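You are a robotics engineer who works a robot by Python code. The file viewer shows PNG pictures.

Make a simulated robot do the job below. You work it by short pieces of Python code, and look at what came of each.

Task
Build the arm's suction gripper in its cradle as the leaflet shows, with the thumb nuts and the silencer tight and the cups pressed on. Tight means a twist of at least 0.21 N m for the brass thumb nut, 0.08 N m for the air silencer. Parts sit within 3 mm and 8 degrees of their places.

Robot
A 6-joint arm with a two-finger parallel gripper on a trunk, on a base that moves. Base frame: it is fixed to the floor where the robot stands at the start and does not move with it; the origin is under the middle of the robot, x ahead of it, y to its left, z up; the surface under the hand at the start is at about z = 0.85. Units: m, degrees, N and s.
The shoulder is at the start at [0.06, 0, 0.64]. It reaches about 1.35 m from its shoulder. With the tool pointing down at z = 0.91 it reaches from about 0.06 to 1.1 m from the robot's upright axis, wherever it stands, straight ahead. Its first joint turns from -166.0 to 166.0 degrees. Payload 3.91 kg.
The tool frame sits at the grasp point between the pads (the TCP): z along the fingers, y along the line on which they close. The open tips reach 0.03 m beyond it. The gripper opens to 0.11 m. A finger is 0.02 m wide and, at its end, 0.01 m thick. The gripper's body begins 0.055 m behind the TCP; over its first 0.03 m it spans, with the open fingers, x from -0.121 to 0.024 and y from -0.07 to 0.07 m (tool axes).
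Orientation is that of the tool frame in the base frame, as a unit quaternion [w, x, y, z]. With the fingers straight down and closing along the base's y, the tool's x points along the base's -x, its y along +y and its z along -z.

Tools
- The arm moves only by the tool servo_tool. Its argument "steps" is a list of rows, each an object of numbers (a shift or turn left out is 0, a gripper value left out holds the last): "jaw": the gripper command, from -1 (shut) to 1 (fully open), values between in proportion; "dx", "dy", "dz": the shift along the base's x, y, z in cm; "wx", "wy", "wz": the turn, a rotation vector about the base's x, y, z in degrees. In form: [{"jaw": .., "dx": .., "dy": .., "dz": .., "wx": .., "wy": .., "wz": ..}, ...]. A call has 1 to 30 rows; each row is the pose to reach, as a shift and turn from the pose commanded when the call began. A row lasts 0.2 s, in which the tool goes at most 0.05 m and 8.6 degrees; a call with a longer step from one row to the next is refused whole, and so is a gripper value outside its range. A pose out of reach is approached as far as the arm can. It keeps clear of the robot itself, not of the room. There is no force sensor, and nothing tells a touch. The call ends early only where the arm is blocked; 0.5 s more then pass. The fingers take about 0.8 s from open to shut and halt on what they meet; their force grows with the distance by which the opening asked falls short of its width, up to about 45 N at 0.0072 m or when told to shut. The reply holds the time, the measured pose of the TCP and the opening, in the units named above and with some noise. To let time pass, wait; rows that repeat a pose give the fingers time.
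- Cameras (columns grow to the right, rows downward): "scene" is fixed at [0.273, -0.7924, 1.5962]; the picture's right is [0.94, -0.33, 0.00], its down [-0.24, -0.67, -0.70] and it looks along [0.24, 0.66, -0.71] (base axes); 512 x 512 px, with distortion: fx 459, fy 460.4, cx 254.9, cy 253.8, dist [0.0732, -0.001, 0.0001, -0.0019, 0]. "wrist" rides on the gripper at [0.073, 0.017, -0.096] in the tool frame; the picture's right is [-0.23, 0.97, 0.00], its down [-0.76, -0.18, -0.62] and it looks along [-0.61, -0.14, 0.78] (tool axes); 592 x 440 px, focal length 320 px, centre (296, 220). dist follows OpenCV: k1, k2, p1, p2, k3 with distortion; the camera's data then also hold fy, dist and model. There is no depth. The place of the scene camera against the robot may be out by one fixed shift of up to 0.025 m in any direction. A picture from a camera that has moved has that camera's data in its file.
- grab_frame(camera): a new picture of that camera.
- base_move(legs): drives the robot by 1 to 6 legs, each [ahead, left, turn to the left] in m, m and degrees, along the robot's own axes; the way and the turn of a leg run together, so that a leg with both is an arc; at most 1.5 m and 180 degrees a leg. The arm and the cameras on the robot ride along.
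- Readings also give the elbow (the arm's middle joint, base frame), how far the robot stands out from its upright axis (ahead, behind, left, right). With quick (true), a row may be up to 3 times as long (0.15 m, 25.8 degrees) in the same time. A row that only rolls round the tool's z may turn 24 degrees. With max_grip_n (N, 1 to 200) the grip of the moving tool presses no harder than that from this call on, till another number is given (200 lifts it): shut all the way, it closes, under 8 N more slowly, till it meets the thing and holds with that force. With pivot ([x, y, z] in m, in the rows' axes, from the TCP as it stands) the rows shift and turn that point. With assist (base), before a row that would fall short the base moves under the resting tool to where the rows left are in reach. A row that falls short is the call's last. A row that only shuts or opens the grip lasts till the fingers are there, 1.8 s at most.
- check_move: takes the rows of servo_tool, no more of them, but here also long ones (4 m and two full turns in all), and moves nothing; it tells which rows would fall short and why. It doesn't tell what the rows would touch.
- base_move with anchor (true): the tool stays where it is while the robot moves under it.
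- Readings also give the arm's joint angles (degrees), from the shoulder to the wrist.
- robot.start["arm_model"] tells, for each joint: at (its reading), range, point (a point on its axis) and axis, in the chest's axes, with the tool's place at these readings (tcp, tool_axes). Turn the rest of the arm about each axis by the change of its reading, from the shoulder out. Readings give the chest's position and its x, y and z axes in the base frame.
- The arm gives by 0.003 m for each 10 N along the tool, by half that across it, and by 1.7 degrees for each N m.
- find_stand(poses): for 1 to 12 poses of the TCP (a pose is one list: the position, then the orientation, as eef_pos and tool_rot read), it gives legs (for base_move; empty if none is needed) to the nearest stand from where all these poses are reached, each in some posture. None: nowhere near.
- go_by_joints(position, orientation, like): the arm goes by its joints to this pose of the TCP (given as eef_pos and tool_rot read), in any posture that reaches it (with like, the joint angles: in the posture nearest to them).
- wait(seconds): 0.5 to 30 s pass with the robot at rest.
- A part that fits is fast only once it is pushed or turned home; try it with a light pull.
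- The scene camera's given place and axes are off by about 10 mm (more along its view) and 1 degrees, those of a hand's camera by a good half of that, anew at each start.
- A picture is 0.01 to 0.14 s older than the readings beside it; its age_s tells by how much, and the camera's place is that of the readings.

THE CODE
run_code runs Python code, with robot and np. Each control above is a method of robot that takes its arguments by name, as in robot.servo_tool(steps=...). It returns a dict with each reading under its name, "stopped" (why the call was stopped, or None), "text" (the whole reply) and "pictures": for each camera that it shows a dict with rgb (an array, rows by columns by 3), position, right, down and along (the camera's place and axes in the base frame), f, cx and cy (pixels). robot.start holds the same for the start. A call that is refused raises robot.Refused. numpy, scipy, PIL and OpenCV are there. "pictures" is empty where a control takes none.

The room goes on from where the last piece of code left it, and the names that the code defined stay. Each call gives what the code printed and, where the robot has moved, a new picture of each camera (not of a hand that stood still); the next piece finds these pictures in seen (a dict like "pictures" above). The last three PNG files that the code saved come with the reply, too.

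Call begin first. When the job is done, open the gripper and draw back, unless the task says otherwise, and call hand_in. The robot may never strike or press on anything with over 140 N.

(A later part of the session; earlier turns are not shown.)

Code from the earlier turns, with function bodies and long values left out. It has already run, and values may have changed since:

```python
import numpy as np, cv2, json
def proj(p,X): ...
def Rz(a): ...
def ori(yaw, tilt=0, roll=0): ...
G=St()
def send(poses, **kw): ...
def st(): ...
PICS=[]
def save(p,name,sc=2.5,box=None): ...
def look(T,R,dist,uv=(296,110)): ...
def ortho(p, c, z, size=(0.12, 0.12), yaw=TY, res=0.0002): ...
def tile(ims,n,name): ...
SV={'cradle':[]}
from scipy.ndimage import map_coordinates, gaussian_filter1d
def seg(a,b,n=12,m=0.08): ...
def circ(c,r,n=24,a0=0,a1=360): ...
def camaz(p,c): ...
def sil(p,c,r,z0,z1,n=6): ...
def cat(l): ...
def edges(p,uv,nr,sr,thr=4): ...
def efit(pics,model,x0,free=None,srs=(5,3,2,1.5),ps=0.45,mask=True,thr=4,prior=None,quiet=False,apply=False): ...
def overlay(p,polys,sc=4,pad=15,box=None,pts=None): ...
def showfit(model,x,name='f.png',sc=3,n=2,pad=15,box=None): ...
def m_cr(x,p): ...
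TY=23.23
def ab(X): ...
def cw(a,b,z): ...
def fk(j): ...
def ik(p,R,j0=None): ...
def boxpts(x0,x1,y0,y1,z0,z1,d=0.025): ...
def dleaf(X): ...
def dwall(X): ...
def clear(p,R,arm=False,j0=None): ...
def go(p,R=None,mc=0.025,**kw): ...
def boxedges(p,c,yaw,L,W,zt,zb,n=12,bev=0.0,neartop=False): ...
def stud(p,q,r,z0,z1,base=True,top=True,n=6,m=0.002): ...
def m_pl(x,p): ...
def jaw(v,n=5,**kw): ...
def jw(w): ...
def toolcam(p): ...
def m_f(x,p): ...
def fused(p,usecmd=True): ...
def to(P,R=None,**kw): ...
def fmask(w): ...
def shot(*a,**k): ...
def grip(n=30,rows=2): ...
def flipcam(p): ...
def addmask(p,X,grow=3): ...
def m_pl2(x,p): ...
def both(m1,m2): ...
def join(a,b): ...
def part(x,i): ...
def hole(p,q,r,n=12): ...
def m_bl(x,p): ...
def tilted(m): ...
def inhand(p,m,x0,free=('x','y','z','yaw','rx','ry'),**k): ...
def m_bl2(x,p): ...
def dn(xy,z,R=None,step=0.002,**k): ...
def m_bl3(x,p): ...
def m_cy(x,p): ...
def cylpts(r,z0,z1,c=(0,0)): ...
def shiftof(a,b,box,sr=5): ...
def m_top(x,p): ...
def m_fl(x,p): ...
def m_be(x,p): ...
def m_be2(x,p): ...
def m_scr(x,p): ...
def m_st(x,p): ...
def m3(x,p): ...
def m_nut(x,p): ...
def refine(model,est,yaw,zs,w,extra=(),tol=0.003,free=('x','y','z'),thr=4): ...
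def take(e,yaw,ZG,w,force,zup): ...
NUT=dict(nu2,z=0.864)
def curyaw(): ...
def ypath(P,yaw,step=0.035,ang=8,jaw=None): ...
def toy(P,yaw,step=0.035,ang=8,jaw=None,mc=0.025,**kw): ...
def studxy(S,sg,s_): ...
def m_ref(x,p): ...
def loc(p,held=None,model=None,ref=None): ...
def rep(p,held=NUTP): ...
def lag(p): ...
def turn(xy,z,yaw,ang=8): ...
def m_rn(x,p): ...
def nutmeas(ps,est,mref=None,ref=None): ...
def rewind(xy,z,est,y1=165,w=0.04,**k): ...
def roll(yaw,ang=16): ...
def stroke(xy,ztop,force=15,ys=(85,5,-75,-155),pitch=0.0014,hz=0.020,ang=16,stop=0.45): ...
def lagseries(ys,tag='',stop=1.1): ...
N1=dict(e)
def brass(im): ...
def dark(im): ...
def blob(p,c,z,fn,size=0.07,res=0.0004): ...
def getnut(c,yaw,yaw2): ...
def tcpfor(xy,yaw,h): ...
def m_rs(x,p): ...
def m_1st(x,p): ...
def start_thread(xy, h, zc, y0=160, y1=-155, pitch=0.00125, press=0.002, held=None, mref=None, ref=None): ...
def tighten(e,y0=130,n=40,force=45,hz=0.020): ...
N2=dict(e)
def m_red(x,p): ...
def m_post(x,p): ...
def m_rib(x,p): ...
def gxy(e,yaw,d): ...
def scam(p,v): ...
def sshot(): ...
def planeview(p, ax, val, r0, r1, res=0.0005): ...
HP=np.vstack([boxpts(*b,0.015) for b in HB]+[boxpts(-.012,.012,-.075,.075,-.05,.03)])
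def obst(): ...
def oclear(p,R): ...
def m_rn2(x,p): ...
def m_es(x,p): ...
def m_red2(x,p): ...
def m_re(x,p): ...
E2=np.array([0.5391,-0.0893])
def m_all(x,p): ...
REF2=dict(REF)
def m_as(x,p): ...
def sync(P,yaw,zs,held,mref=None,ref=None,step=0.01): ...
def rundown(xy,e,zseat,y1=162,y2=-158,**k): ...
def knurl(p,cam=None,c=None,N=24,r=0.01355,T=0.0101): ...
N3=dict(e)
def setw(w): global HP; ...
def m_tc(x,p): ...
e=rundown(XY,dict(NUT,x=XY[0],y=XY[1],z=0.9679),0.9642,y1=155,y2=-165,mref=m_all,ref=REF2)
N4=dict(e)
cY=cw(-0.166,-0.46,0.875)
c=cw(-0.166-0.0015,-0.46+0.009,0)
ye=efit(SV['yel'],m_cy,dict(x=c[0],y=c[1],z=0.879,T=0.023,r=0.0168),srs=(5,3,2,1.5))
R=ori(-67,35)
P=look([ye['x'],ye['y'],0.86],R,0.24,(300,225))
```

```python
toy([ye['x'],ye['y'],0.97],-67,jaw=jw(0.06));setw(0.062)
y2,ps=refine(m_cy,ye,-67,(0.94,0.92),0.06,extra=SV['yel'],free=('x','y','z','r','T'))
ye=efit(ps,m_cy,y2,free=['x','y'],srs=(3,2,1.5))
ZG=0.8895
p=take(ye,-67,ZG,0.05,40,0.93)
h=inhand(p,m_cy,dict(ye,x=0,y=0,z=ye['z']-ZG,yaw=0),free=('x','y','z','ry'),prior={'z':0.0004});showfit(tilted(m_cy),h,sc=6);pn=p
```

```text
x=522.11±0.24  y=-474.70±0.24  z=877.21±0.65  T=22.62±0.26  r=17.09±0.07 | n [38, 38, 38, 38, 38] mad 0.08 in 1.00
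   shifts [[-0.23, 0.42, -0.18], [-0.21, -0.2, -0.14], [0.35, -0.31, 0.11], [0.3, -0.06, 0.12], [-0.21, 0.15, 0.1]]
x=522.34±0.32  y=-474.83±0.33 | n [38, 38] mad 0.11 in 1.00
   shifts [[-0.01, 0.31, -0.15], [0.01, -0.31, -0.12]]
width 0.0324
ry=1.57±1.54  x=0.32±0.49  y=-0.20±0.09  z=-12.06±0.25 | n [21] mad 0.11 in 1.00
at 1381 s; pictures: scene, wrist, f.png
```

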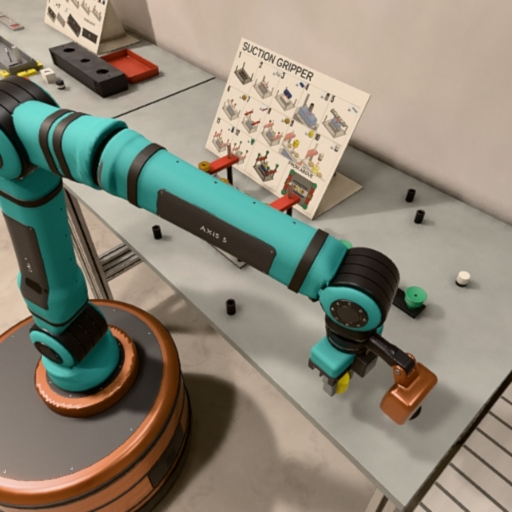

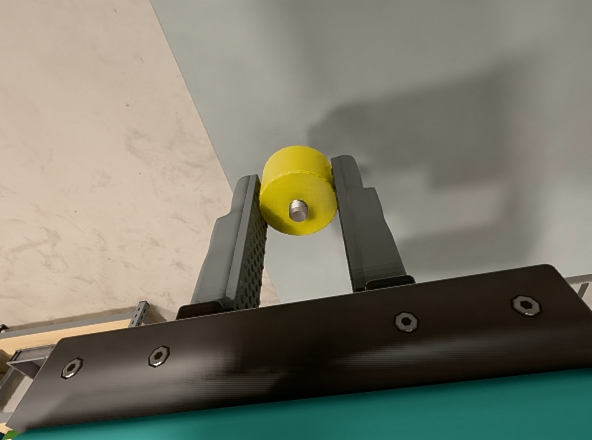

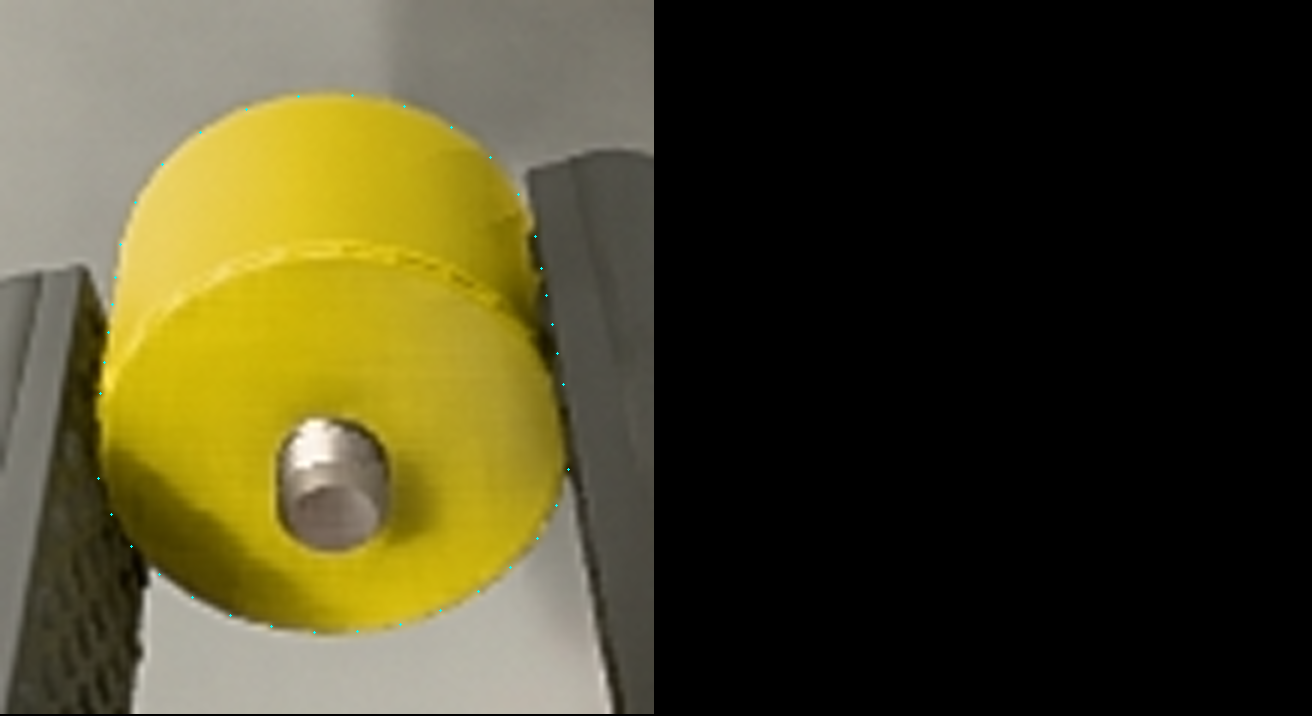

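```python
h=inhand(pn,m_cy,dict(h,ry=0),free=('x','y','z'),prior={'z':0.0004});hy=h
YP=cylpts(0.0175,-0.04,-0.012)
to([*G.p[:2],1.055],step=0.025);toy(cw(-0.04,0,1.055),-67)
ps=[]
for a_,y in((-0.035,-67),(0.035,-67)):
    toy(cw(a_,0.01,1.035),y);ps.append(shot())
toy(cw(-0.025,0,1.04),23);ps.append(shot())
for q in ps: addmask(q,YP,2)
j14=efit(ps,m_all,REF2,free=['x1','y1','x2','y2','z2','yaw2','x4','y4','z4','yaw4','x5','y5','z5','yaw5'],srs=(3,2,1.5),thr=3);f=G.fit
def m_hl(x,p): return [circ([x['x'],x['y'],x['z']],x['R'],36)]
hl=efit(f,m_hl,dict(x=j14['x2'],y=j14['y2'],z=j14['z2'],R=0.0143),free=['x','y','R'],ps=0.1,srs=(2,1.5),thr=3);showfit(m_hl,hl,sc=6,n=3);print(G.off)
```

```text
x=-0.20±0.15  y=-0.18±0.09  z=-11.87±0.22 | n [21] mad 0.11 in 1.00
x1=498.49±0.27  y1=5.83±0.27  x2=498.24±0.27  y2=5.77±0.28  z2=936.45±0.26  yaw2=22.49±0.08  x4=458.74±0.27  y4=103.07±0.27  z4=948.83±0.19  yaw4=-68.56±0.05  x5=538.46±0.28  y5=-90.31±0.29  z5=948.88±0.23  yaw5=-68.82±0.06 | n [117, 75, 155] mad 0.17 in 0.92
   shifts [[-0.04, 0.26, -0.4], [0.1, 0.07, -0.0], [-0.06, -0.33, -0.12]]
x=498.35±0.09  y=5.76±0.09  R=14.36±0.04 | n [34, 24, 5] mad 0.13 in 0.97
   shifts [[-0.04, -0.01, -0.01], [0.1, -0.01, -0.01], [-0.06, 0.02, -0.02]]
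[-0.0009  0.0017  0.0003]
at 1393 s; pictures: scene, wrist, f.png
```

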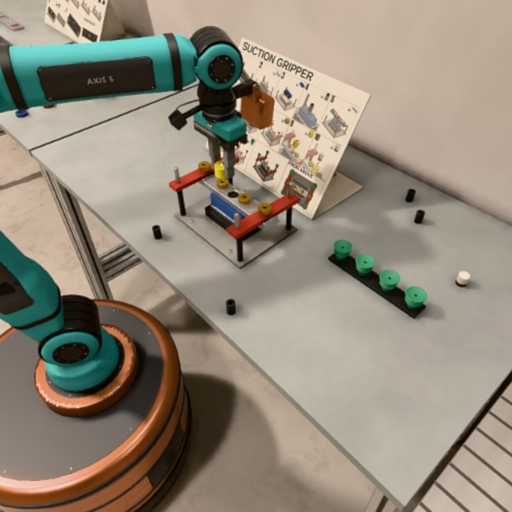

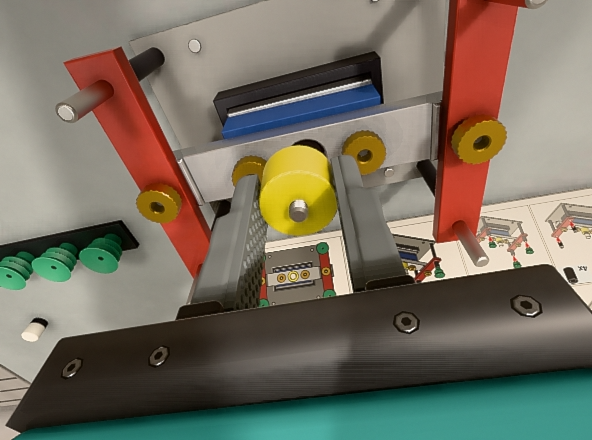

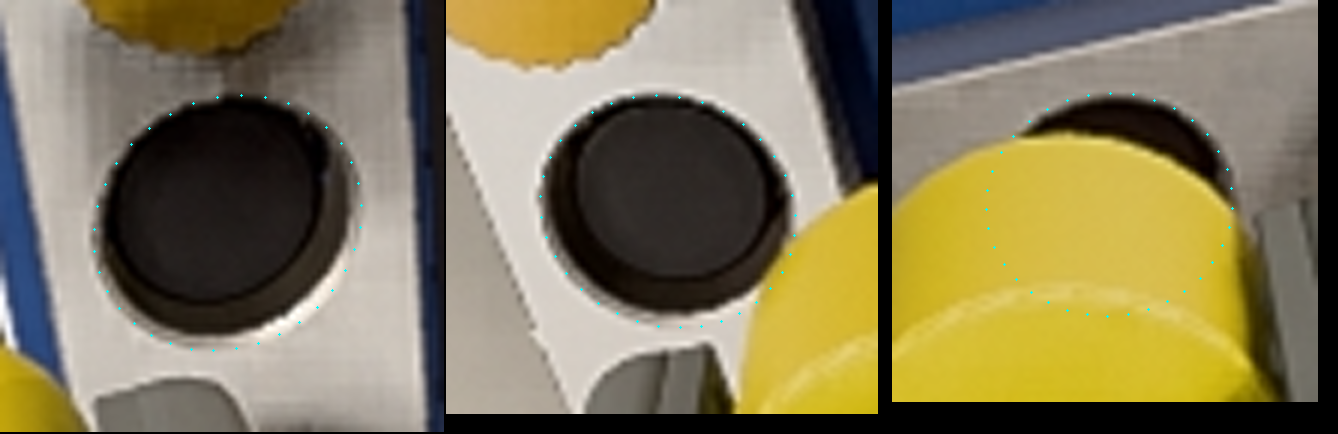

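```python
REF2=dict(j14);REF2['z2']=0.9371
def m_all(x,p):
    b=part(x,2);c=np.array([b['x'],b['y'],b['z']]);Rr=Rz(b['yaw']);out=m_scr(part(x,1),p)
    for sg in(1,-1): out.append(seg(c+Rr@[sg*b['W']/2,-0.08,-0.0003],c+Rr@[sg*b['W']/2,0.08,-0.0003],16))
    if G.hole: out+=hole(p,c,b['R'],24)
    for k in(4,5): out+=m_red2(part(x,k),p)
    for n in G.nuts: out+=m_nut(n,p)
    return out
G.nuts=[];G.hole=False
def m_n4(x,p): return sum([m_nut(dict(NUT,x=x[f'x{i}'],y=x[f'y{i}'],z=x[f'z{i}']),p) for i in range(4)],[])
x0={}
for i,n in enumerate((N1,N2,N3,N4)): x0.update({f'x{i}':n['x'],f'y{i}':n['y']-0.0005,f'z{i}':n['z']-0.0004})
nn=efit(f,m_n4,x0,ps=0.05,srs=(3,2,1.5));G.nuts=[dict(NUT,x=nn[f'x{i}'],y=nn[f'y{i}'],z=nn[f'z{i}']) for i in range(4)]
XY=np.array([0.4983,0.00575]);hy=dict(x=-0.0001,y=-0.00015);t=tcpfor(XY,-67,hy)
toy([*t,1.04],-67)
sync(t,-67,(1.0,0.99,0.984),YP,step=0.015)
t=tcpfor(XY,-67,hy)
def rp(p,held=YP):
    Pv=loc(p,held,m_all,REF2);print('   vis',(Pv*1e3).round(1),'vis-cmd',((Pv-p['cp']-p['off'])*1e3).round(1),'part shift',shiftof(pn,p,(284,196,312,226),8));return Pv
for z in(0.979,0.976,0.973,0.970):
    p=dn(t,z,step=0.001);rp(p)
save(p,'w.png',4,(190,80,410,280))
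```

```text
x0=483.43±0.04  y0=41.01±0.04  z0=952.05±0.11  x1=513.47±2.08  y1=-29.43±0.42  z1=952.18±3.96  x2=458.00±0.17  y2=102.41±0.33  z2=964.68±0.46  x3=538.08±0.08  y3=-90.39±0.10  z3=964.27±0.12 | n [78, 158, 222] mad 0.16 in 0.96
   shifts [[0.01, 0.02, -0.01], [-0.0, -0.01, 0.0], [-0.01, -0.01, 0.0]]
  vis-cmd [-0.24 -0.19  0.47] dev [0.6 0.  0.3]
  vis-cmd [-0.46 -0.48  0.38] dev [-0.4 -0.2  0.6]
  vis-cmd [-0.38 -0.19  0.32] dev [-0.1  0.2  0.8]
off [-1.2267  1.5121  0.4623]
z 979.0 dev [ 0.2  0.4 -0.3] rot [0.08 0.22 0.15] w 0.0324
   vis [498.9   5.6 979.1] vis-cmd [ 0.4 -0.1  0.1] part shift (np.float32(0.03), np.float32(-0.01), 0.84)
z 976.0 dev [ 0.2 -0.2  0. ] rot [0.1  0.22 0.08] w 0.0324
   vis [498.6   5.4 975.7] vis-cmd [ 0.1 -0.3 -0.3] part shift (np.float32(0.03), np.float32(-0.02), 0.84)
z 973.0 dev [0.8 0.3 0.6] rot [0.11 0.12 0.12] w 0.0324
   vis [498.3   5.5 973.3] vis-cmd [-0.2 -0.2  0.3] part shift (np.float32(0.04), np.float32(-0.01), 0.84)
z 970.0 dev [-0.2 -0.1  3. ] rot [0.06 0.2  0.14] w 0.0324
   vis [498.5   6.  972.6] vis-cmd [0.  0.3 2.6] part shift (np.float32(0.02), np.float32(-0.03), 0.84)
at 1408 s; pictures: scene, wrist, w.png
```

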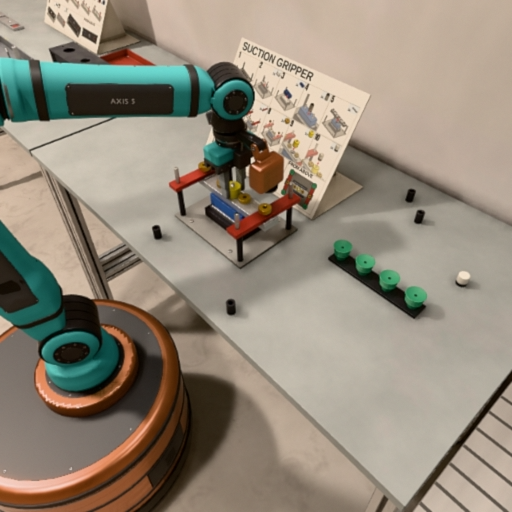

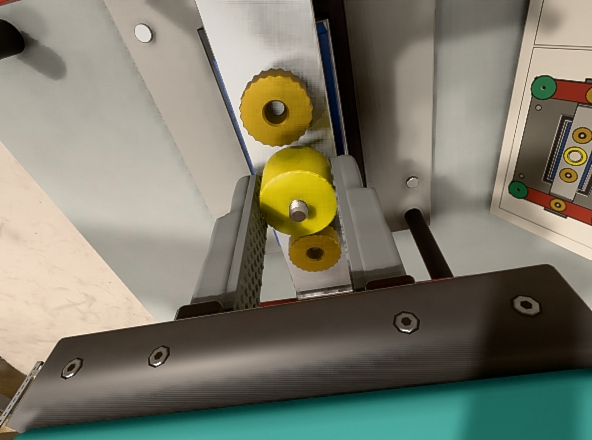

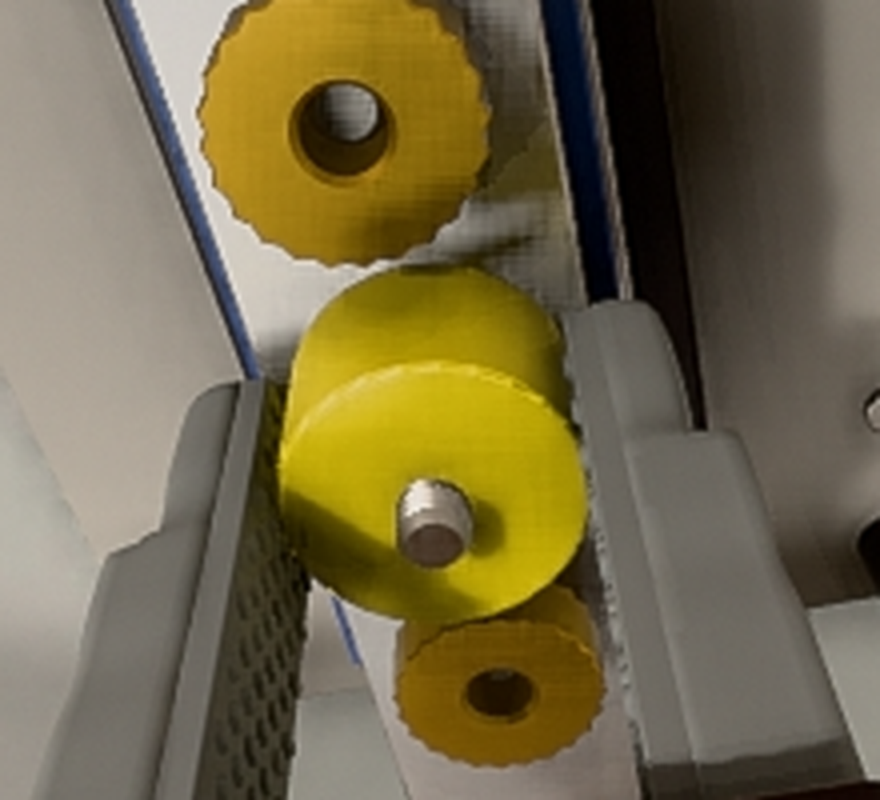

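```python
for z in(0.967,0.964):
    p=dn(t,z,step=0.001);rp(p)
for z in(0.9725,0.975):
    p=dn(t,z,step=0.0015);rp(p)
p=dn(t,0.972,step=0.001);rp(p)
```

```text
z 967.0 dev [-0.1 -0.2  6. ] rot [0.07 0.19 0.14] w 0.0324
   vis [498.5   6.1 972.5] vis-cmd [-0.   0.3  5.5] part shift (np.float32(0.03), np.float32(-0.03), 0.84)
z 964.0 dev [-0.1 -0.2  9. ] rot [0.08 0.16 0.14] w 0.0324
   vis [498.3   6.  972.3] vis-cmd [-0.1  0.2  8.3] part shift (np.float32(0.04), np.float32(-0.04), 0.84)
z 972.5 dev [-0.  -0.3  0.5] rot [0.06 0.25 0.14] w 0.0324
   vis [498.5   6.1 972.5] vis-cmd [0.  0.4 0. ] part shift (np.float32(0.02), np.float32(-0.03), 0.84)
z 975.0 dev [-0.1 -0.3 -2. ] rot [0.07 0.16 0.14] w 0.0324
   vis [498.5   6.1 972.5] vis-cmd [-0.   0.3 -2.5] part shift (np.float32(0.04), np.float32(-0.04), 0.84)
z 972.0 dev [-0.1 -0.4  1. ] rot [0.05 0.15 0.15] w 0.0324
   vis [498.4   6.  972.5] vis-cmd [-0.   0.3  0.5] part shift (np.float32(0.05), np.float32(-0.05), 0.84)
at 1415 s; pictures: scene, wrist
```

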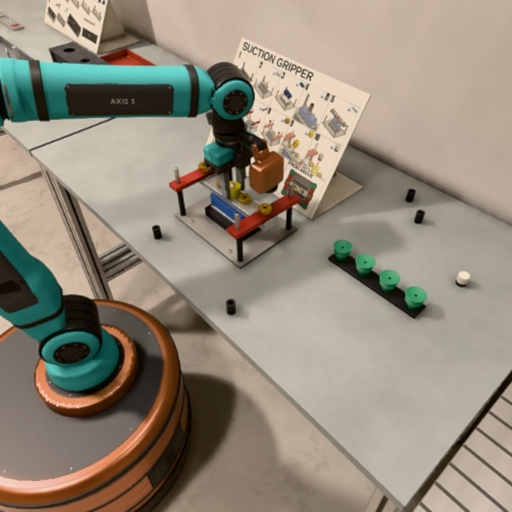

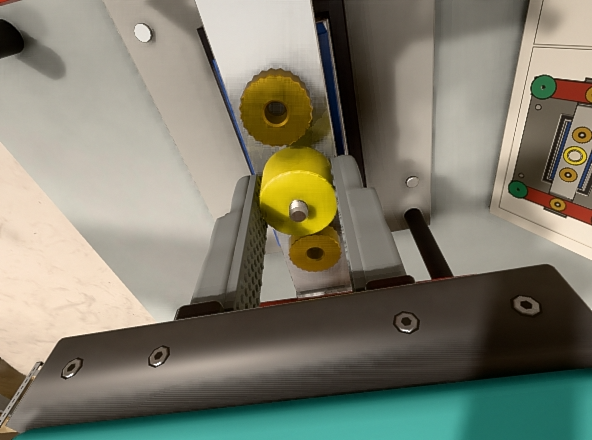

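```python
jaw(jw(0.055),3)
to([*t,1.0],step=0.01);ps=[shot()]
to([*t,1.04],step=0.02);toy([*t,1.04],23);to([*t,1.02]);ps.append(shot());to([*t,1.04]);toy([*t,1.04],113);to([*t,1.02]);ps.append(shot())
def m_ye(x,p):
    return m_cy(x,p)+[circ([x['x'],x['y'],x['z']+x['H']],x['rt'],16)]+stud(p,[x['x'],x['y'],0],0.0039,x['z'],x['z']+x['H']-0.0013,top=False,n=3,m=0.001)
m=lambda x,p: m_all(x,p)+m_ye(part(x,3),p)
x0=dict(REF2);x0.update({k+'3':v for k,v in dict(ye,x=XY[0],y=XY[1],z=0.9606,H=0.0075,rt=0.003).items()})
j15=efit(ps,m,x0,free=['x3','y3','z3','H3','T3'],srs=(3,2,1.5),thr=3,ps=0.8);YE=part(j15,3);showfit(m_ye,YE,sc=4,n=3)
G.extra.append(cylpts(0.017,0.96,0.969,XY))
to([*t,1.05]);setw(0.11);toy(cw(0,-0.3,1.05),0,jaw=1)
cW=cw(0.217,-0.466,0.87);toy([cW[0],cW[1],1.03],0)
SV['white']=[]
for y,d in((23,0.2),(-67,0.2),(-67,0.16)):
    R=ori(y);toy(look(cW,R,d,(305,115)),y);SV['white'].append(shot())
tile([cv2.resize(p['rgb'][50:190,235:375],None,fx=3.7,fy=3.7,interpolation=cv2.INTER_CUBIC) for p in SV['white']],3,'m.png')
tile([ortho(p,cW,0.878,(0.08,0.08),res=0.00016,yaw=TY) for p in SV['white']],3,'o.png')
```

```text
x3=498.26±0.03  y3=6.14±0.03  z3=960.81±0.09  T3=22.75±0.19  H3=7.52±0.13 | n [286, 475, 338] mad 0.23 in 0.90
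   shifts [[-0.2, 0.05, -0.34], [-0.39, -0.18, -0.29], [-0.24, -0.84, -0.09]]
at 1444 s; pictures: scene, wrist, f.png, m.png, o.png
```

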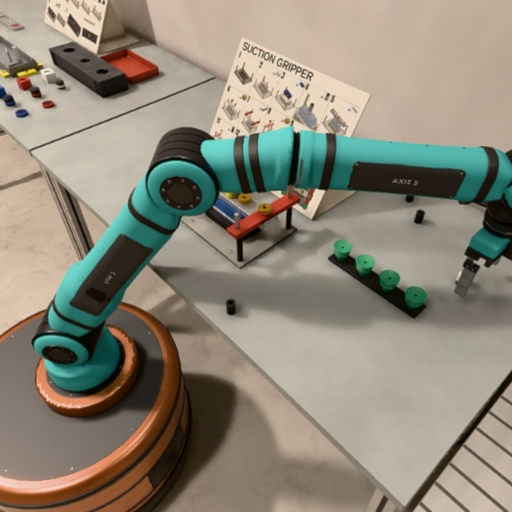

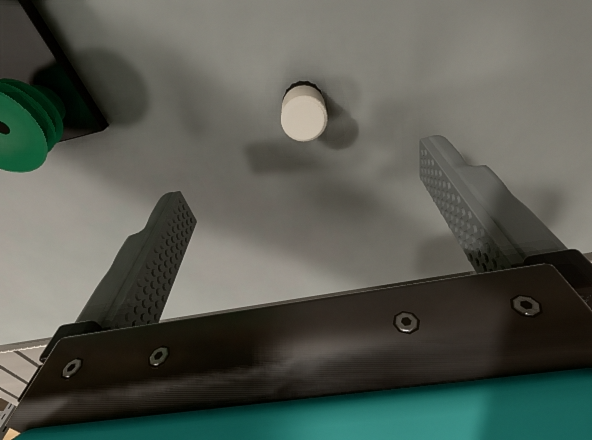

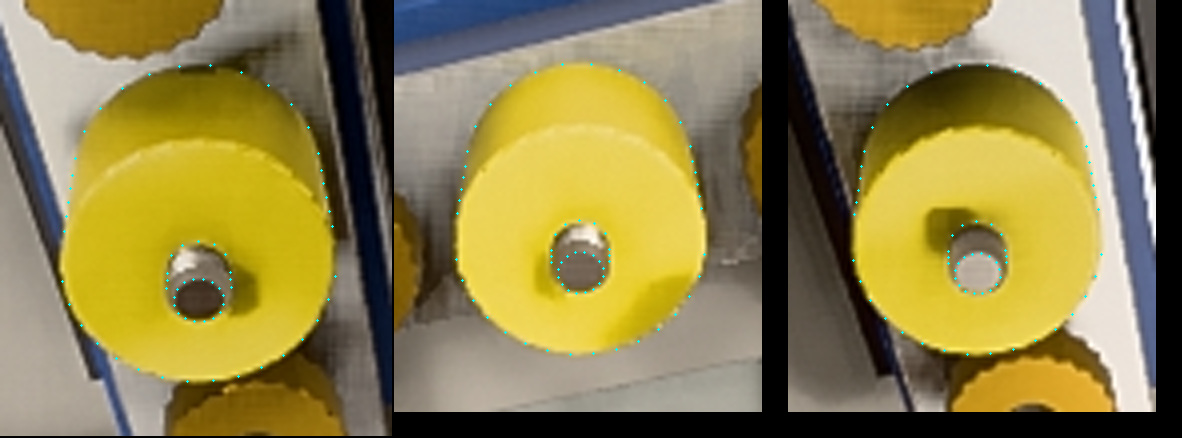

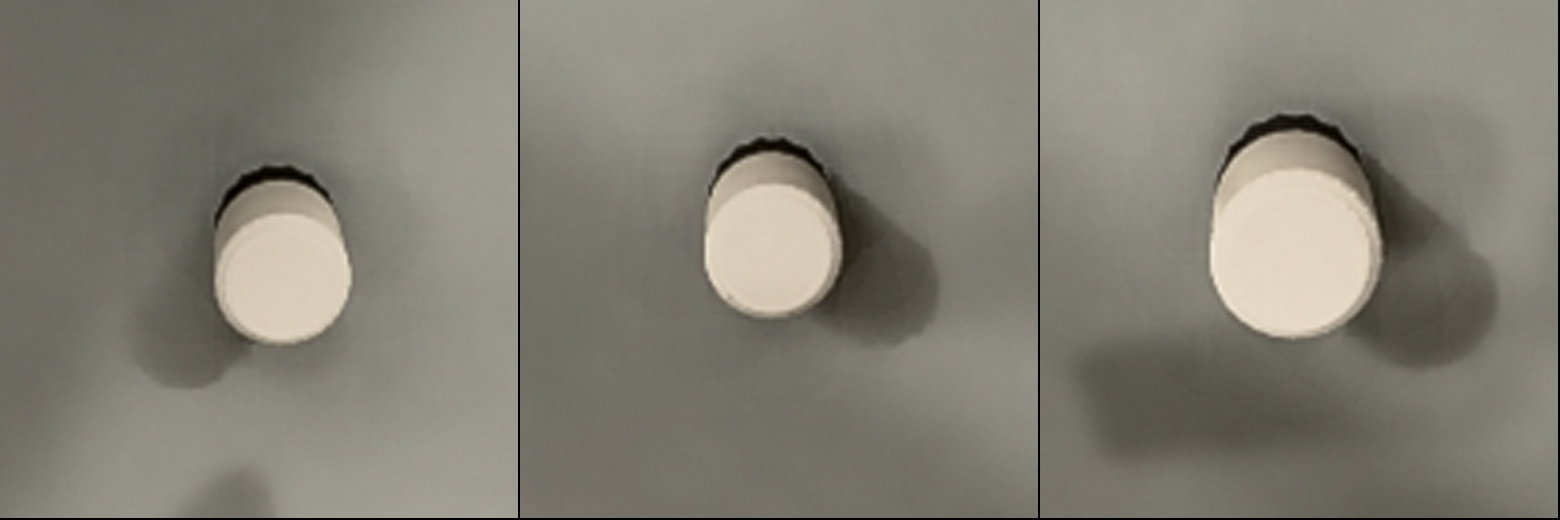

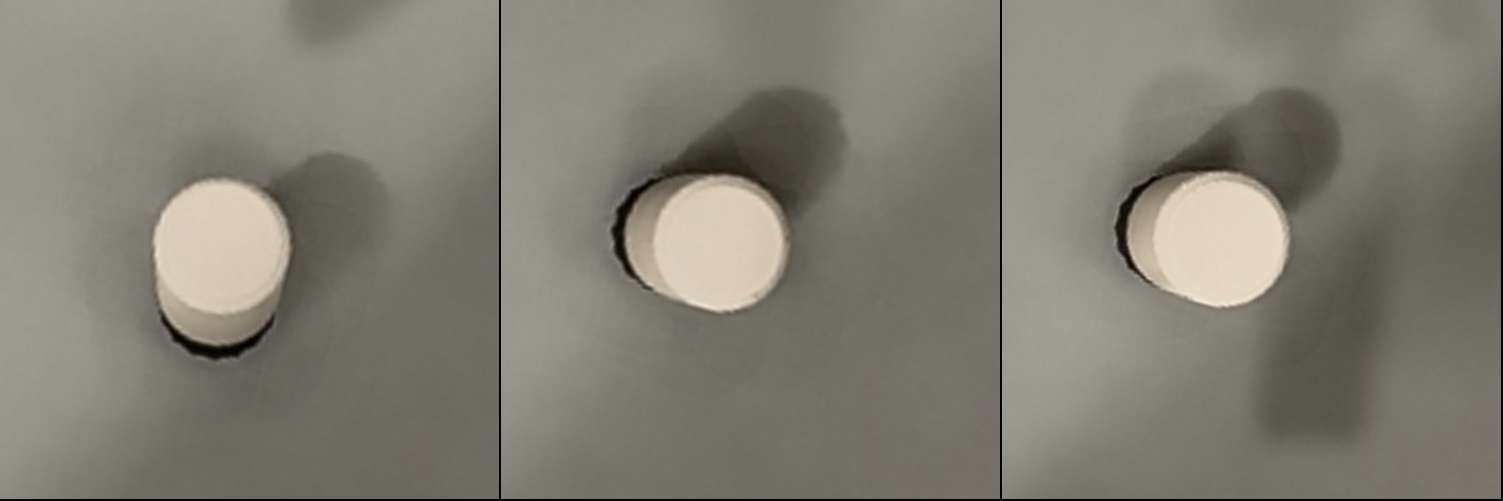

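```python
c=cw(0.217+0.001,-0.466+0.0047,0)
wh=efit(SV['white'],m_cy,dict(x=c[0],y=c[1],z=0.877,T=0.027,r=0.011),srs=(4,3,2,1.5))
setw(0.06)
w2,ps=refine(m_cy,wh,-67,(0.925,0.915),0.05,extra=SV['white'],free=('x','y','z','r','T'));showfit(m_cy,w2,sc=5,n=5)
wh=efit(ps,m_cy,w2,free=['x','y'],srs=(3,2,1.5))
ZG=0.8835
p=take(wh,-67,ZG,0.038,15,0.93)
h=inhand(p,m_cy,dict(wh,x=0,y=0,z=wh['z']-ZG,yaw=0),free=('x','y','z'),prior={'z':0.0004});pn=p
save(overlay(G.fit[0],tilted(m_cy)(h,G.fit[0]),7),'w.png',1)
```

```text
x=881.23±0.32  y=-332.31±0.33  z=876.68±0.97  T=23.61±0.41  r=10.86±0.07 | n [38, 37, 38] mad 0.11 in 0.93
   shifts [[0.12, -0.04, 0.12], [0.21, 0.21, -0.08], [-0.33, -0.17, -0.04]]
x=881.40±0.23  y=-332.29±0.32  z=876.02±0.76  T=24.01±0.27  r=10.89±0.06 | n [38, 38, 38, 37, 38] mad 0.12 in 0.94
   shifts [[-0.4, -0.21, -0.17], [0.31, -0.26, 0.3], [0.0, -0.11, 0.12], [0.32, 0.49, -0.14], [-0.22, 0.1, -0.1]]
x=881.44±0.32  y=-332.01±0.34 | n [38, 38] mad 0.13 in 0.95
   shifts [[-0.35, 0.02, -0.24], [0.35, -0.02, 0.24]]
width 0.0212
x=-0.09±0.21  y=0.13±0.14  z=-7.22±0.30 | n [18] mad 0.22 in 0.78
at 1454 s; pictures: scene, wrist, f.png, w.png
```

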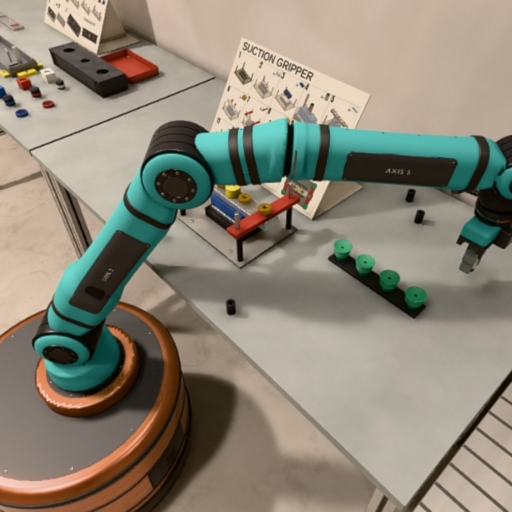

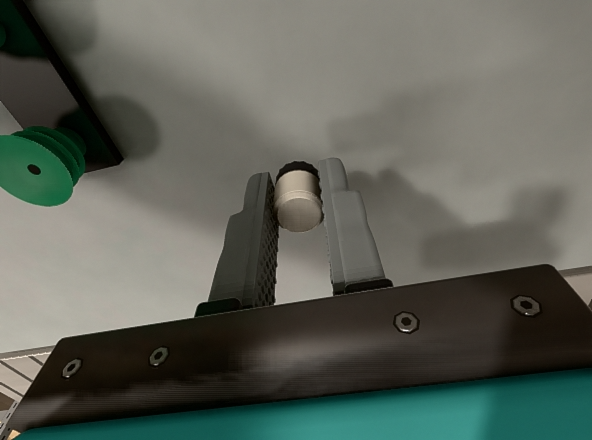

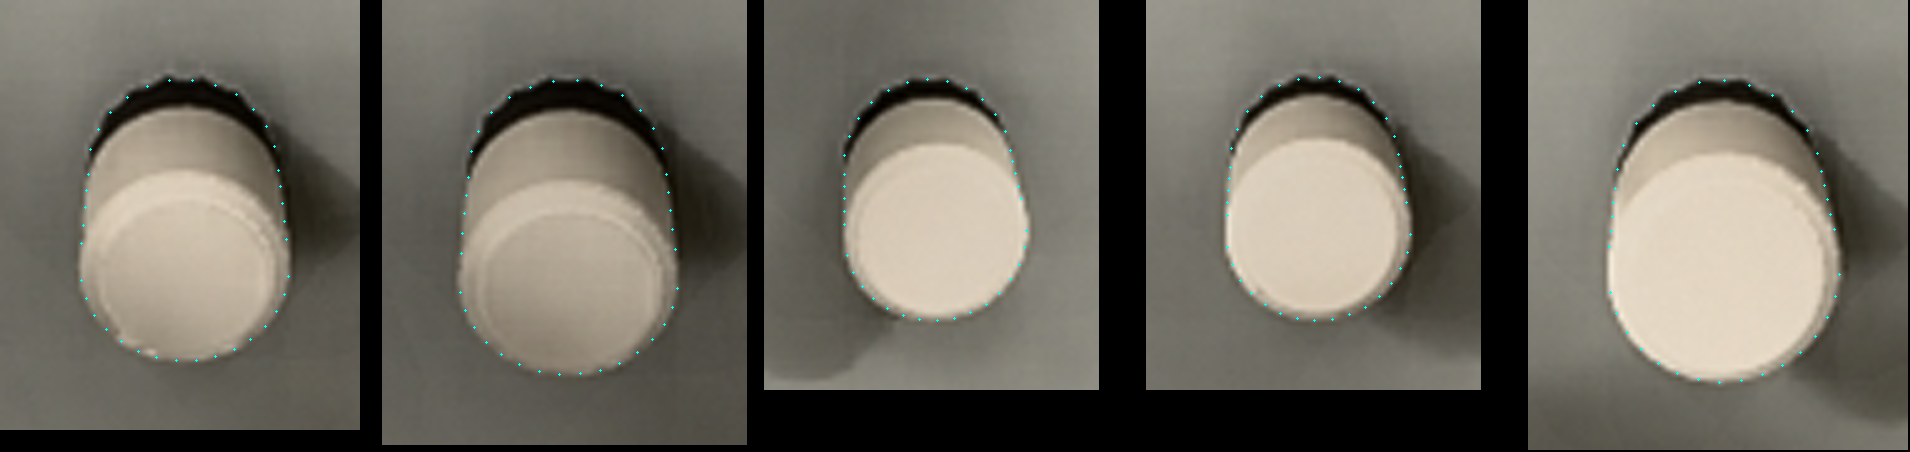

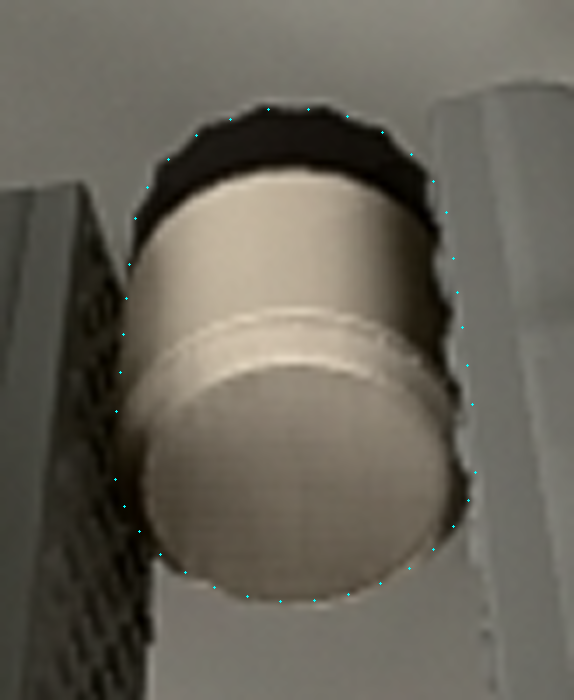

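```python
hw=dict(x=0.0,y=-0.0001);WP=cylpts(0.011,-0.033,-0.004)
def knurl_s(p,N,c=(0,0,-0.0314),r=0.0109):
    q=flipcam(p);c=np.array(c);az=camaz(q,c);an=np.arange(az-58,az+58,1.0);rs=np.linspace(r-0.0009,r+0.0009,9)
    X=np.stack([c[0]+rs[:,None]*np.cos(np.radians(an)),c[1]+rs[:,None]*np.sin(np.radians(an)),np.full((9,len(an)),c[2])],-1).reshape(-1,3)
    uv=proj(q,X).astype(np.float32).reshape(9,-1,2);v=cv2.remap(p['rgb'].astype(np.float32),uv[...,0],uv[...,1],cv2.INTER_CUBIC)
    yv=-v.mean(2).mean(0);yv=yv-gaussian_filter1d(yv,12);yv*=np.hanning(len(yv))**.5;Z=(yv*np.exp(1j*N*np.radians(an))).sum()
    return round(float(np.degrees(np.angle(Z))/N),1),round(float(abs(Z)),1)
print([(N,knurl_s(pn,N)[1]) for N in range(12,26)])
to([*G.p[:2],1.06],step=0.025);toy(cw(0,-0.3,1.06),-40);XY=np.array([YE['x'],YE['y']]);toy([*XY,1.06],0);toy([*XY,1.05],165)
def m_all2(x,p): return m_all(x,p)+m_cy(YE,p)
sync(tcpfor(XY,165,hw),165,(1.025,1.015,1.008),WP,mref=m_all2)
p=start_thread(XY,hw,1.0002,y0=165,y1=-155,press=0.0017,held=WP,mref=m_all2,ref=REF2)
save(p,'w.png',5,(220,100,380,260))
```

```text
[(12, 10.2), (13, 50.4), (14, 144.3), (15, 246.5), (16, 322.6), (17, 345.2), (18, 306.7), (19, 223.3), (20, 126.5), (21, 48.2), (22, 11.3), (23, 16.0), (24, 22.6), (25, 30.2)]
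  vis-cmd [-0.64  0.2   0.29] dev [-0.3  0.5  0.2]
  vis-cmd [-0.96 -0.06  0.56] dev [0.9 0.4 1.3]
  vis-cmd [-0.78  0.28  0.05] dev [-1.6  0.7  0.1]
off [-1.3592  1.6544 -0.1269]
z 1005.2 dev [-0.   0.2  1. ] rot [-0.11  0.15 -0.14] w 0.0212
   vis [ 498.     5.9 1005.9] vis-cmd [-0.2 -0.2  0.7]
z 998.5 dev [0.2 0.4 1.2] rot [-0.02  0.2  -0.06] w 0.0212
   vis [498.6   5.9 999.5] vis-cmd [ 0.3 -0.1  1. ]
after stroke dev [-0.1 -0.4  1.2] lag 0.01
   vis [498.3   5.7 998.4] vis-cmd [ 0.  -0.3  1. ]
z 1001.1 dev [ 0.2 -0.2  0.3] rot [-0.22  0.16  0.15] w 0.0212
   vis [ 498.     5.6 1001.6] vis-cmd [-0.3 -0.4  0.5]
z 999.1 dev [ 1.5 -0.1  0.6] rot [-0.13  0.12  0.13] w 0.0212
rise under pull 3.21
at 1488 s; pictures: scene, wrist, w.png
```

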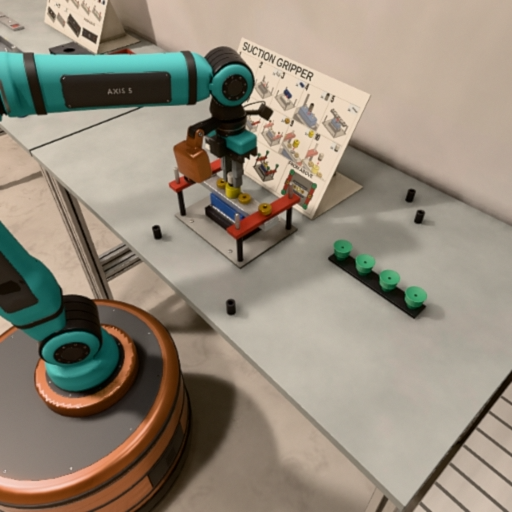

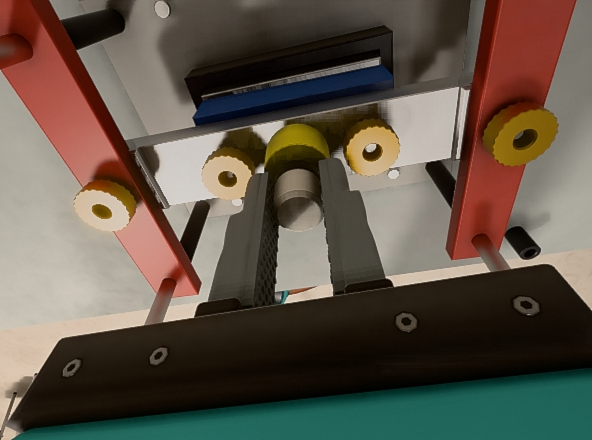

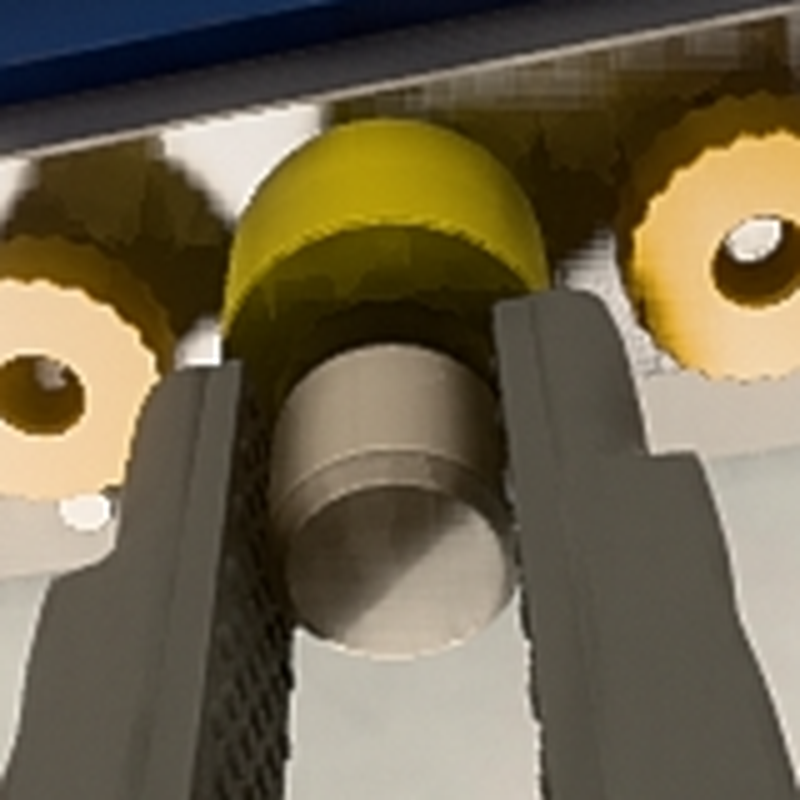

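```python
print(shiftof(pn,p,(282,166,316,228),5))
G.off[2]+=0.0006
def rp(p,held=WP):
    Pv=loc(p,held,m_all2,REF2);print('   vis',(Pv*1e3).round(1),'vis-cmd',((Pv-p['cp']-p['off'])*1e3).round(1),'part shift',shiftof(pn,p,(282,166,316,228),5));return Pv
t=tcpfor(XY,165,hw);to([*t,1.002]);roll(165,22)
for z in(1.0,0.998,0.9965,0.995):
    p=dn(t,z,step=0.001);Pv=rp(p)
    if Pv[2]-z>0.0016: break
```

```text
(np.float32(-0.86), np.float32(-2.03), 0.59)
z 1000.0 dev [-0.4  0.1  0.5] rot [-0.21  0.1  -0.25] w 0.0212
   vis [ 498.3    5.8 1000.7] vis-cmd [ 0.  -0.3  0.7] part shift (np.float32(-1.49), np.float32(-1.35), 0.68)
z 998.0 dev [-0.5  0.4  0.8] rot [-0.13  0.12 -0.29] w 0.0212
   vis [498.1   5.8 998.5] vis-cmd [-0.1 -0.3  0.5] part shift (np.float32(-1.58), np.float32(-1.29), 0.67)
z 996.5 dev [-0.4  0.5  2.3] rot [-0.2   0.14 -0.28] w 0.0212
   vis [498.2   5.9 998.5] vis-cmd [-0.  -0.2  2. ] part shift (np.float32(-1.52), np.float32(-1.29), 0.67)
at 1496 s; pictures: scene, wrist
```

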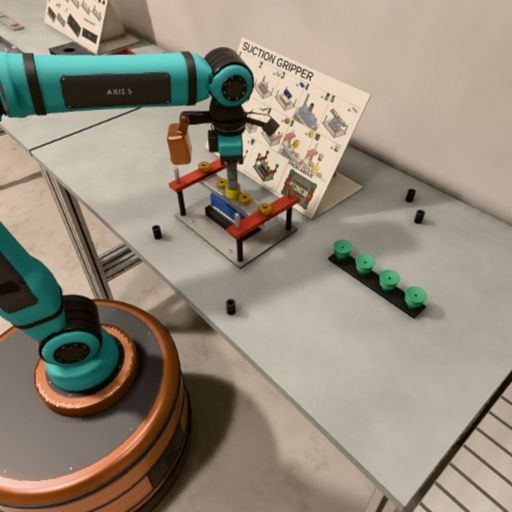

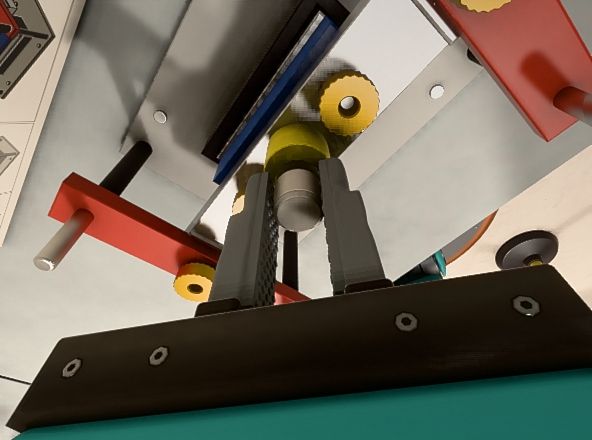

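```python
ids=[pn['id']]+[q['id'] for q in PICS[-9:]]
sel=[PICS[i] for i in (pn['id'],len(PICS)-10,len(PICS)-7,len(PICS)-6,len(PICS)-5,len(PICS)-1)]
for q in sel: print(q['id'],q['cp'][2].round(4),q['w'])
ims=[]
for q in sel:
    im=cv2.resize(np.clip(q['rgb'][145:245,265:335].astype(int)*1.4,0,255).astype(np.uint8),None,fx=4.4,fy=4.4,interpolation=cv2.INTER_CUBIC).copy()
    for v in(170,231): cv2.line(im,(0,int((v-145)*4.4)),(40,int((v-145)*4.4)),(0,255,255),1);cv2.line(im,(130,int((v-145)*4.4)),(160,int((v-145)*4.4)),(0,255,255),1)
    ims.append(im)
tile(ims,6,'m.png')
```

```text
616 0.9304 0.0212
618 1.0153 0.0212
621 0.9986 0.0212
622 0.9975 0.0212
623 1.0012 0.0212
627 0.996 0.0212
at 1496 s; pictures: m.png
```

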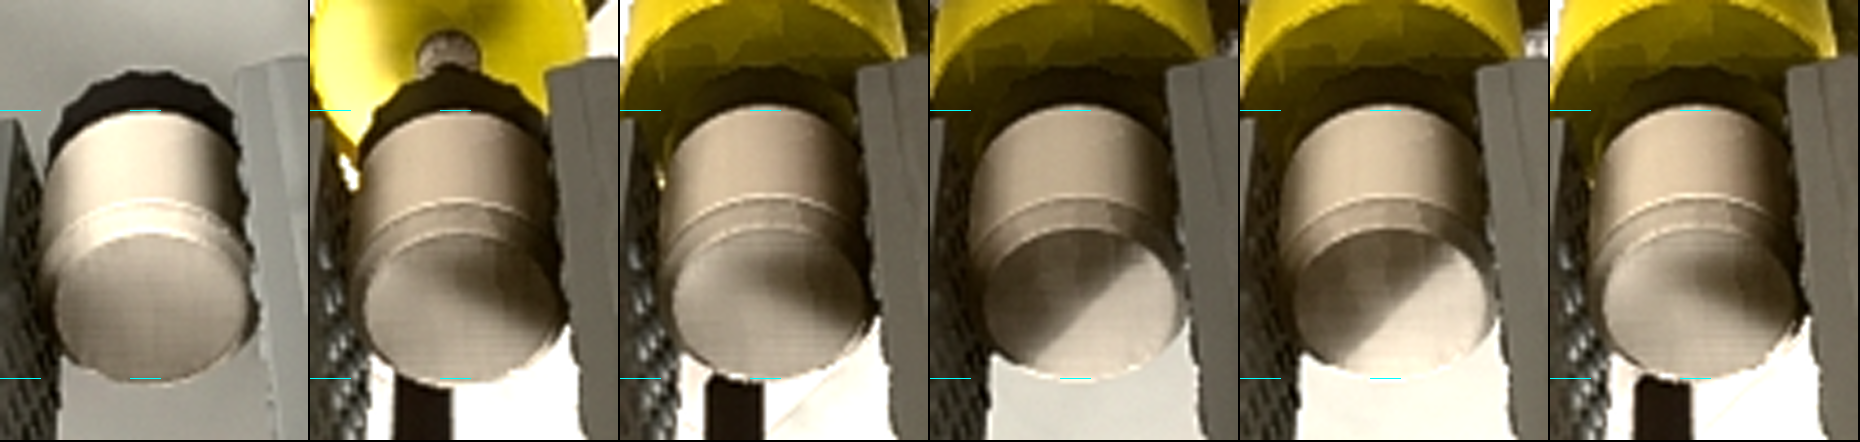

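```python
hw=dict(x=-0.0003,y=-0.0001);XY=np.array([0.49826,0.0061])
ys=np.linspace(165,-155,41)[1:]
send([(np.array([*tcpfor(XY,y,hw),0.9963-(165-y)/360*0.00125])-G.off,ori(y),None) for y in ys])
p=shot(learn=0);print((p['dev']*1e3).round(1),lag(p));rp(p)
t=tcpfor(XY,-155,hw)
p=dn(t,0.9988,step=0.001);rp(p);p=dn(t,0.997,step=0.001);rp(p)
```

```text
[0.5 0.5 2. ] 0.12
   vis [498.4   6.  997.2] vis-cmd [0.4 0.1 2.1] part shift (np.float32(-0.77), np.float32(-2.08), 0.59)
z 998.8 dev [ 0.6  0.3 -1. ] rot [-0.14 -0.01  0.15] w 0.0212
   vis [498.5   6.2 998.1] vis-cmd [ 0.5  0.3 -0.7] part shift (np.float32(-0.8), np.float32(-2.07), 0.59)
z 997.0 dev [ 0.2 -0.3  0.8] rot [-0.13  0.06  0.14] w 0.0212
   vis [498.3   5.6 997.3] vis-cmd [ 0.2 -0.3  0.3] part shift (np.float32(-0.83), np.float32(-2.08), 0.59)
at 1509 s; pictures: scene, wrist
```

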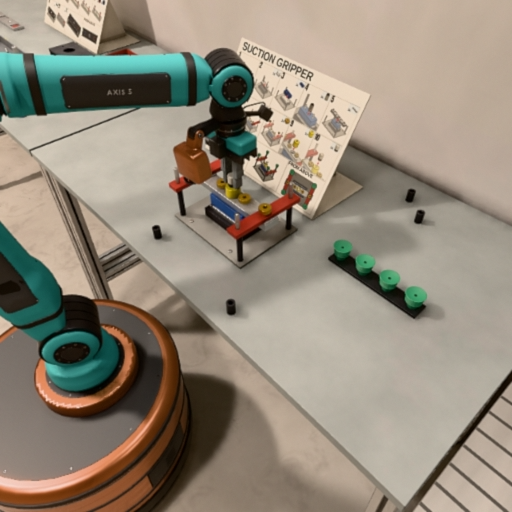

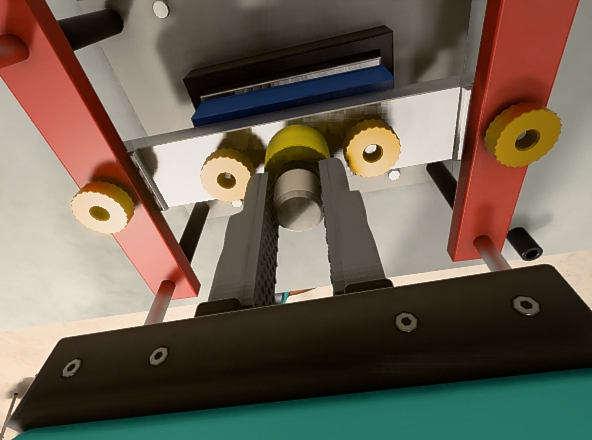

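```python
WH=dict(w2)
def m_sil(x,p):
    c=np.array([x['x'],x['y'],x['z']]);az=camaz(p,c)
    return [circ(c,x['r'],16,az+95,az+265),circ(c-[0,0,x['Tb']],x['r']-0.0002,12,az-60,az+60)]+sil(p,c,x['r']-0.0001,x['z']-0.014,x['z']-0.002,5)
sb=efit(ps+SV['white'],m_sil,dict(WH,Tb=0.0165),free=['Tb'],srs=(3,2,1.5));WH['Tb']=sb['Tb']
def srewind(xy,z,est,y1=165,w=0.034):
    jaw(jw(w),3);ps=[shot()]
    toy([*xy,z],curyaw());toy([*xy,z],5,ang=22);ps.append(shot());toy([*xy,z],y1,ang=22);ps.append(shot())
    x=dict(REF2);x.update({k+'3':v for k,v in est.items()});m=lambda x,p: m_all(x,p)+m_sil(part(x,3),p)
    e=part(efit(ps,m,x,free=['x3','y3','z3'],srs=(3,2,1.5),thr=3,ps=0.8,quiet=True),3);print('silencer',round(e['x']*1e3,2),round(e['y']*1e3,2),'top',round(e['z']*1e3,2));return e
HZ=0.0075
def sstroke(xy,ztop,force,ys):
    z=ztop+HZ;y0=curyaw();to([*xy,z]);grip(force,3);p=shot(learn=0,wait=0);print('grip',G.w,'lag',lag(p),knurl_s(p,17));G.sp=[p]
    for y in ys:
        to([*xy,z-(y0-y)/360*0.00125-0.0004]);roll(y,14);p=shot(learn=0,wait=0.6);G.sp.append(p)
        print('  yaw',y,'dev',(p['dev']*1e3).round(1),'lag',lag(p),'knurl',knurl_s(p,17),'w',G.w)
e=dict(WH,x=XY[0],y=XY[1],z=0.9899)
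for i in range(2):
    e=srewind(XY,e['z']+HZ+0.0005,e);sstroke(XY,e['z'],12,(85,5,-75,-155));e['z']-=0.0011
e=srewind(XY,e['z']+HZ+0.0005,e);showfit(m_sil,e,sc=5,n=3)
```

```text
Tb=17.04±0.19 | n [38, 38, 38, 38, 38] mad 0.12 in 0.97
   shifts [[-0.39, -0.27, -0.29], [0.31, -0.27, 0.2], [0.21, -0.07, -0.11], [0.39, 0.26, -0.38], [-0.14, -0.15, -0.53]]
silencer 498.16 5.65 top 989.45
grip 0.0215 lag -0.01 (4.8, 41.9)
  yaw 85 dev [0.9 0.4 1.1] lag 0.03 knurl (5.3, 173.5) w 0.0215
  yaw 5 dev [0.7 0.5 0.9] lag -0.09 knurl (5.1, 292.5) w 0.0215
  yaw -75 dev [-0.3 -1.6  0.1] lag -0.24 knurl (5.2, 241.6) w 0.0215
  yaw -155 dev [-0.6  0.2  0.3] lag -0.15 knurl (5.1, 40.4) w 0.0215
silencer 497.84 5.87 top 988.32
grip 0.0211 lag -0.19 (0.8, 38.7)
  yaw 85 dev [0.1 0.2 1.1] lag -0.17 knurl (1.0, 206.6) w 0.0211
  yaw 5 dev [ 0.2 -0.4  1. ] lag -0.43 knurl (0.5, 355.9) w 0.0211
  yaw -75 dev [0.4 0.4 0.7] lag -0.11 knurl (0.3, 298.8) w 0.0211
  yaw -155 dev [-0.2 -0.1  1. ] lag 0.08 knurl (0.9, 47.0) w 0.0211
silencer 497.91 5.86 top 987.75
at 1562 s; pictures: scene, wrist, f.png
```

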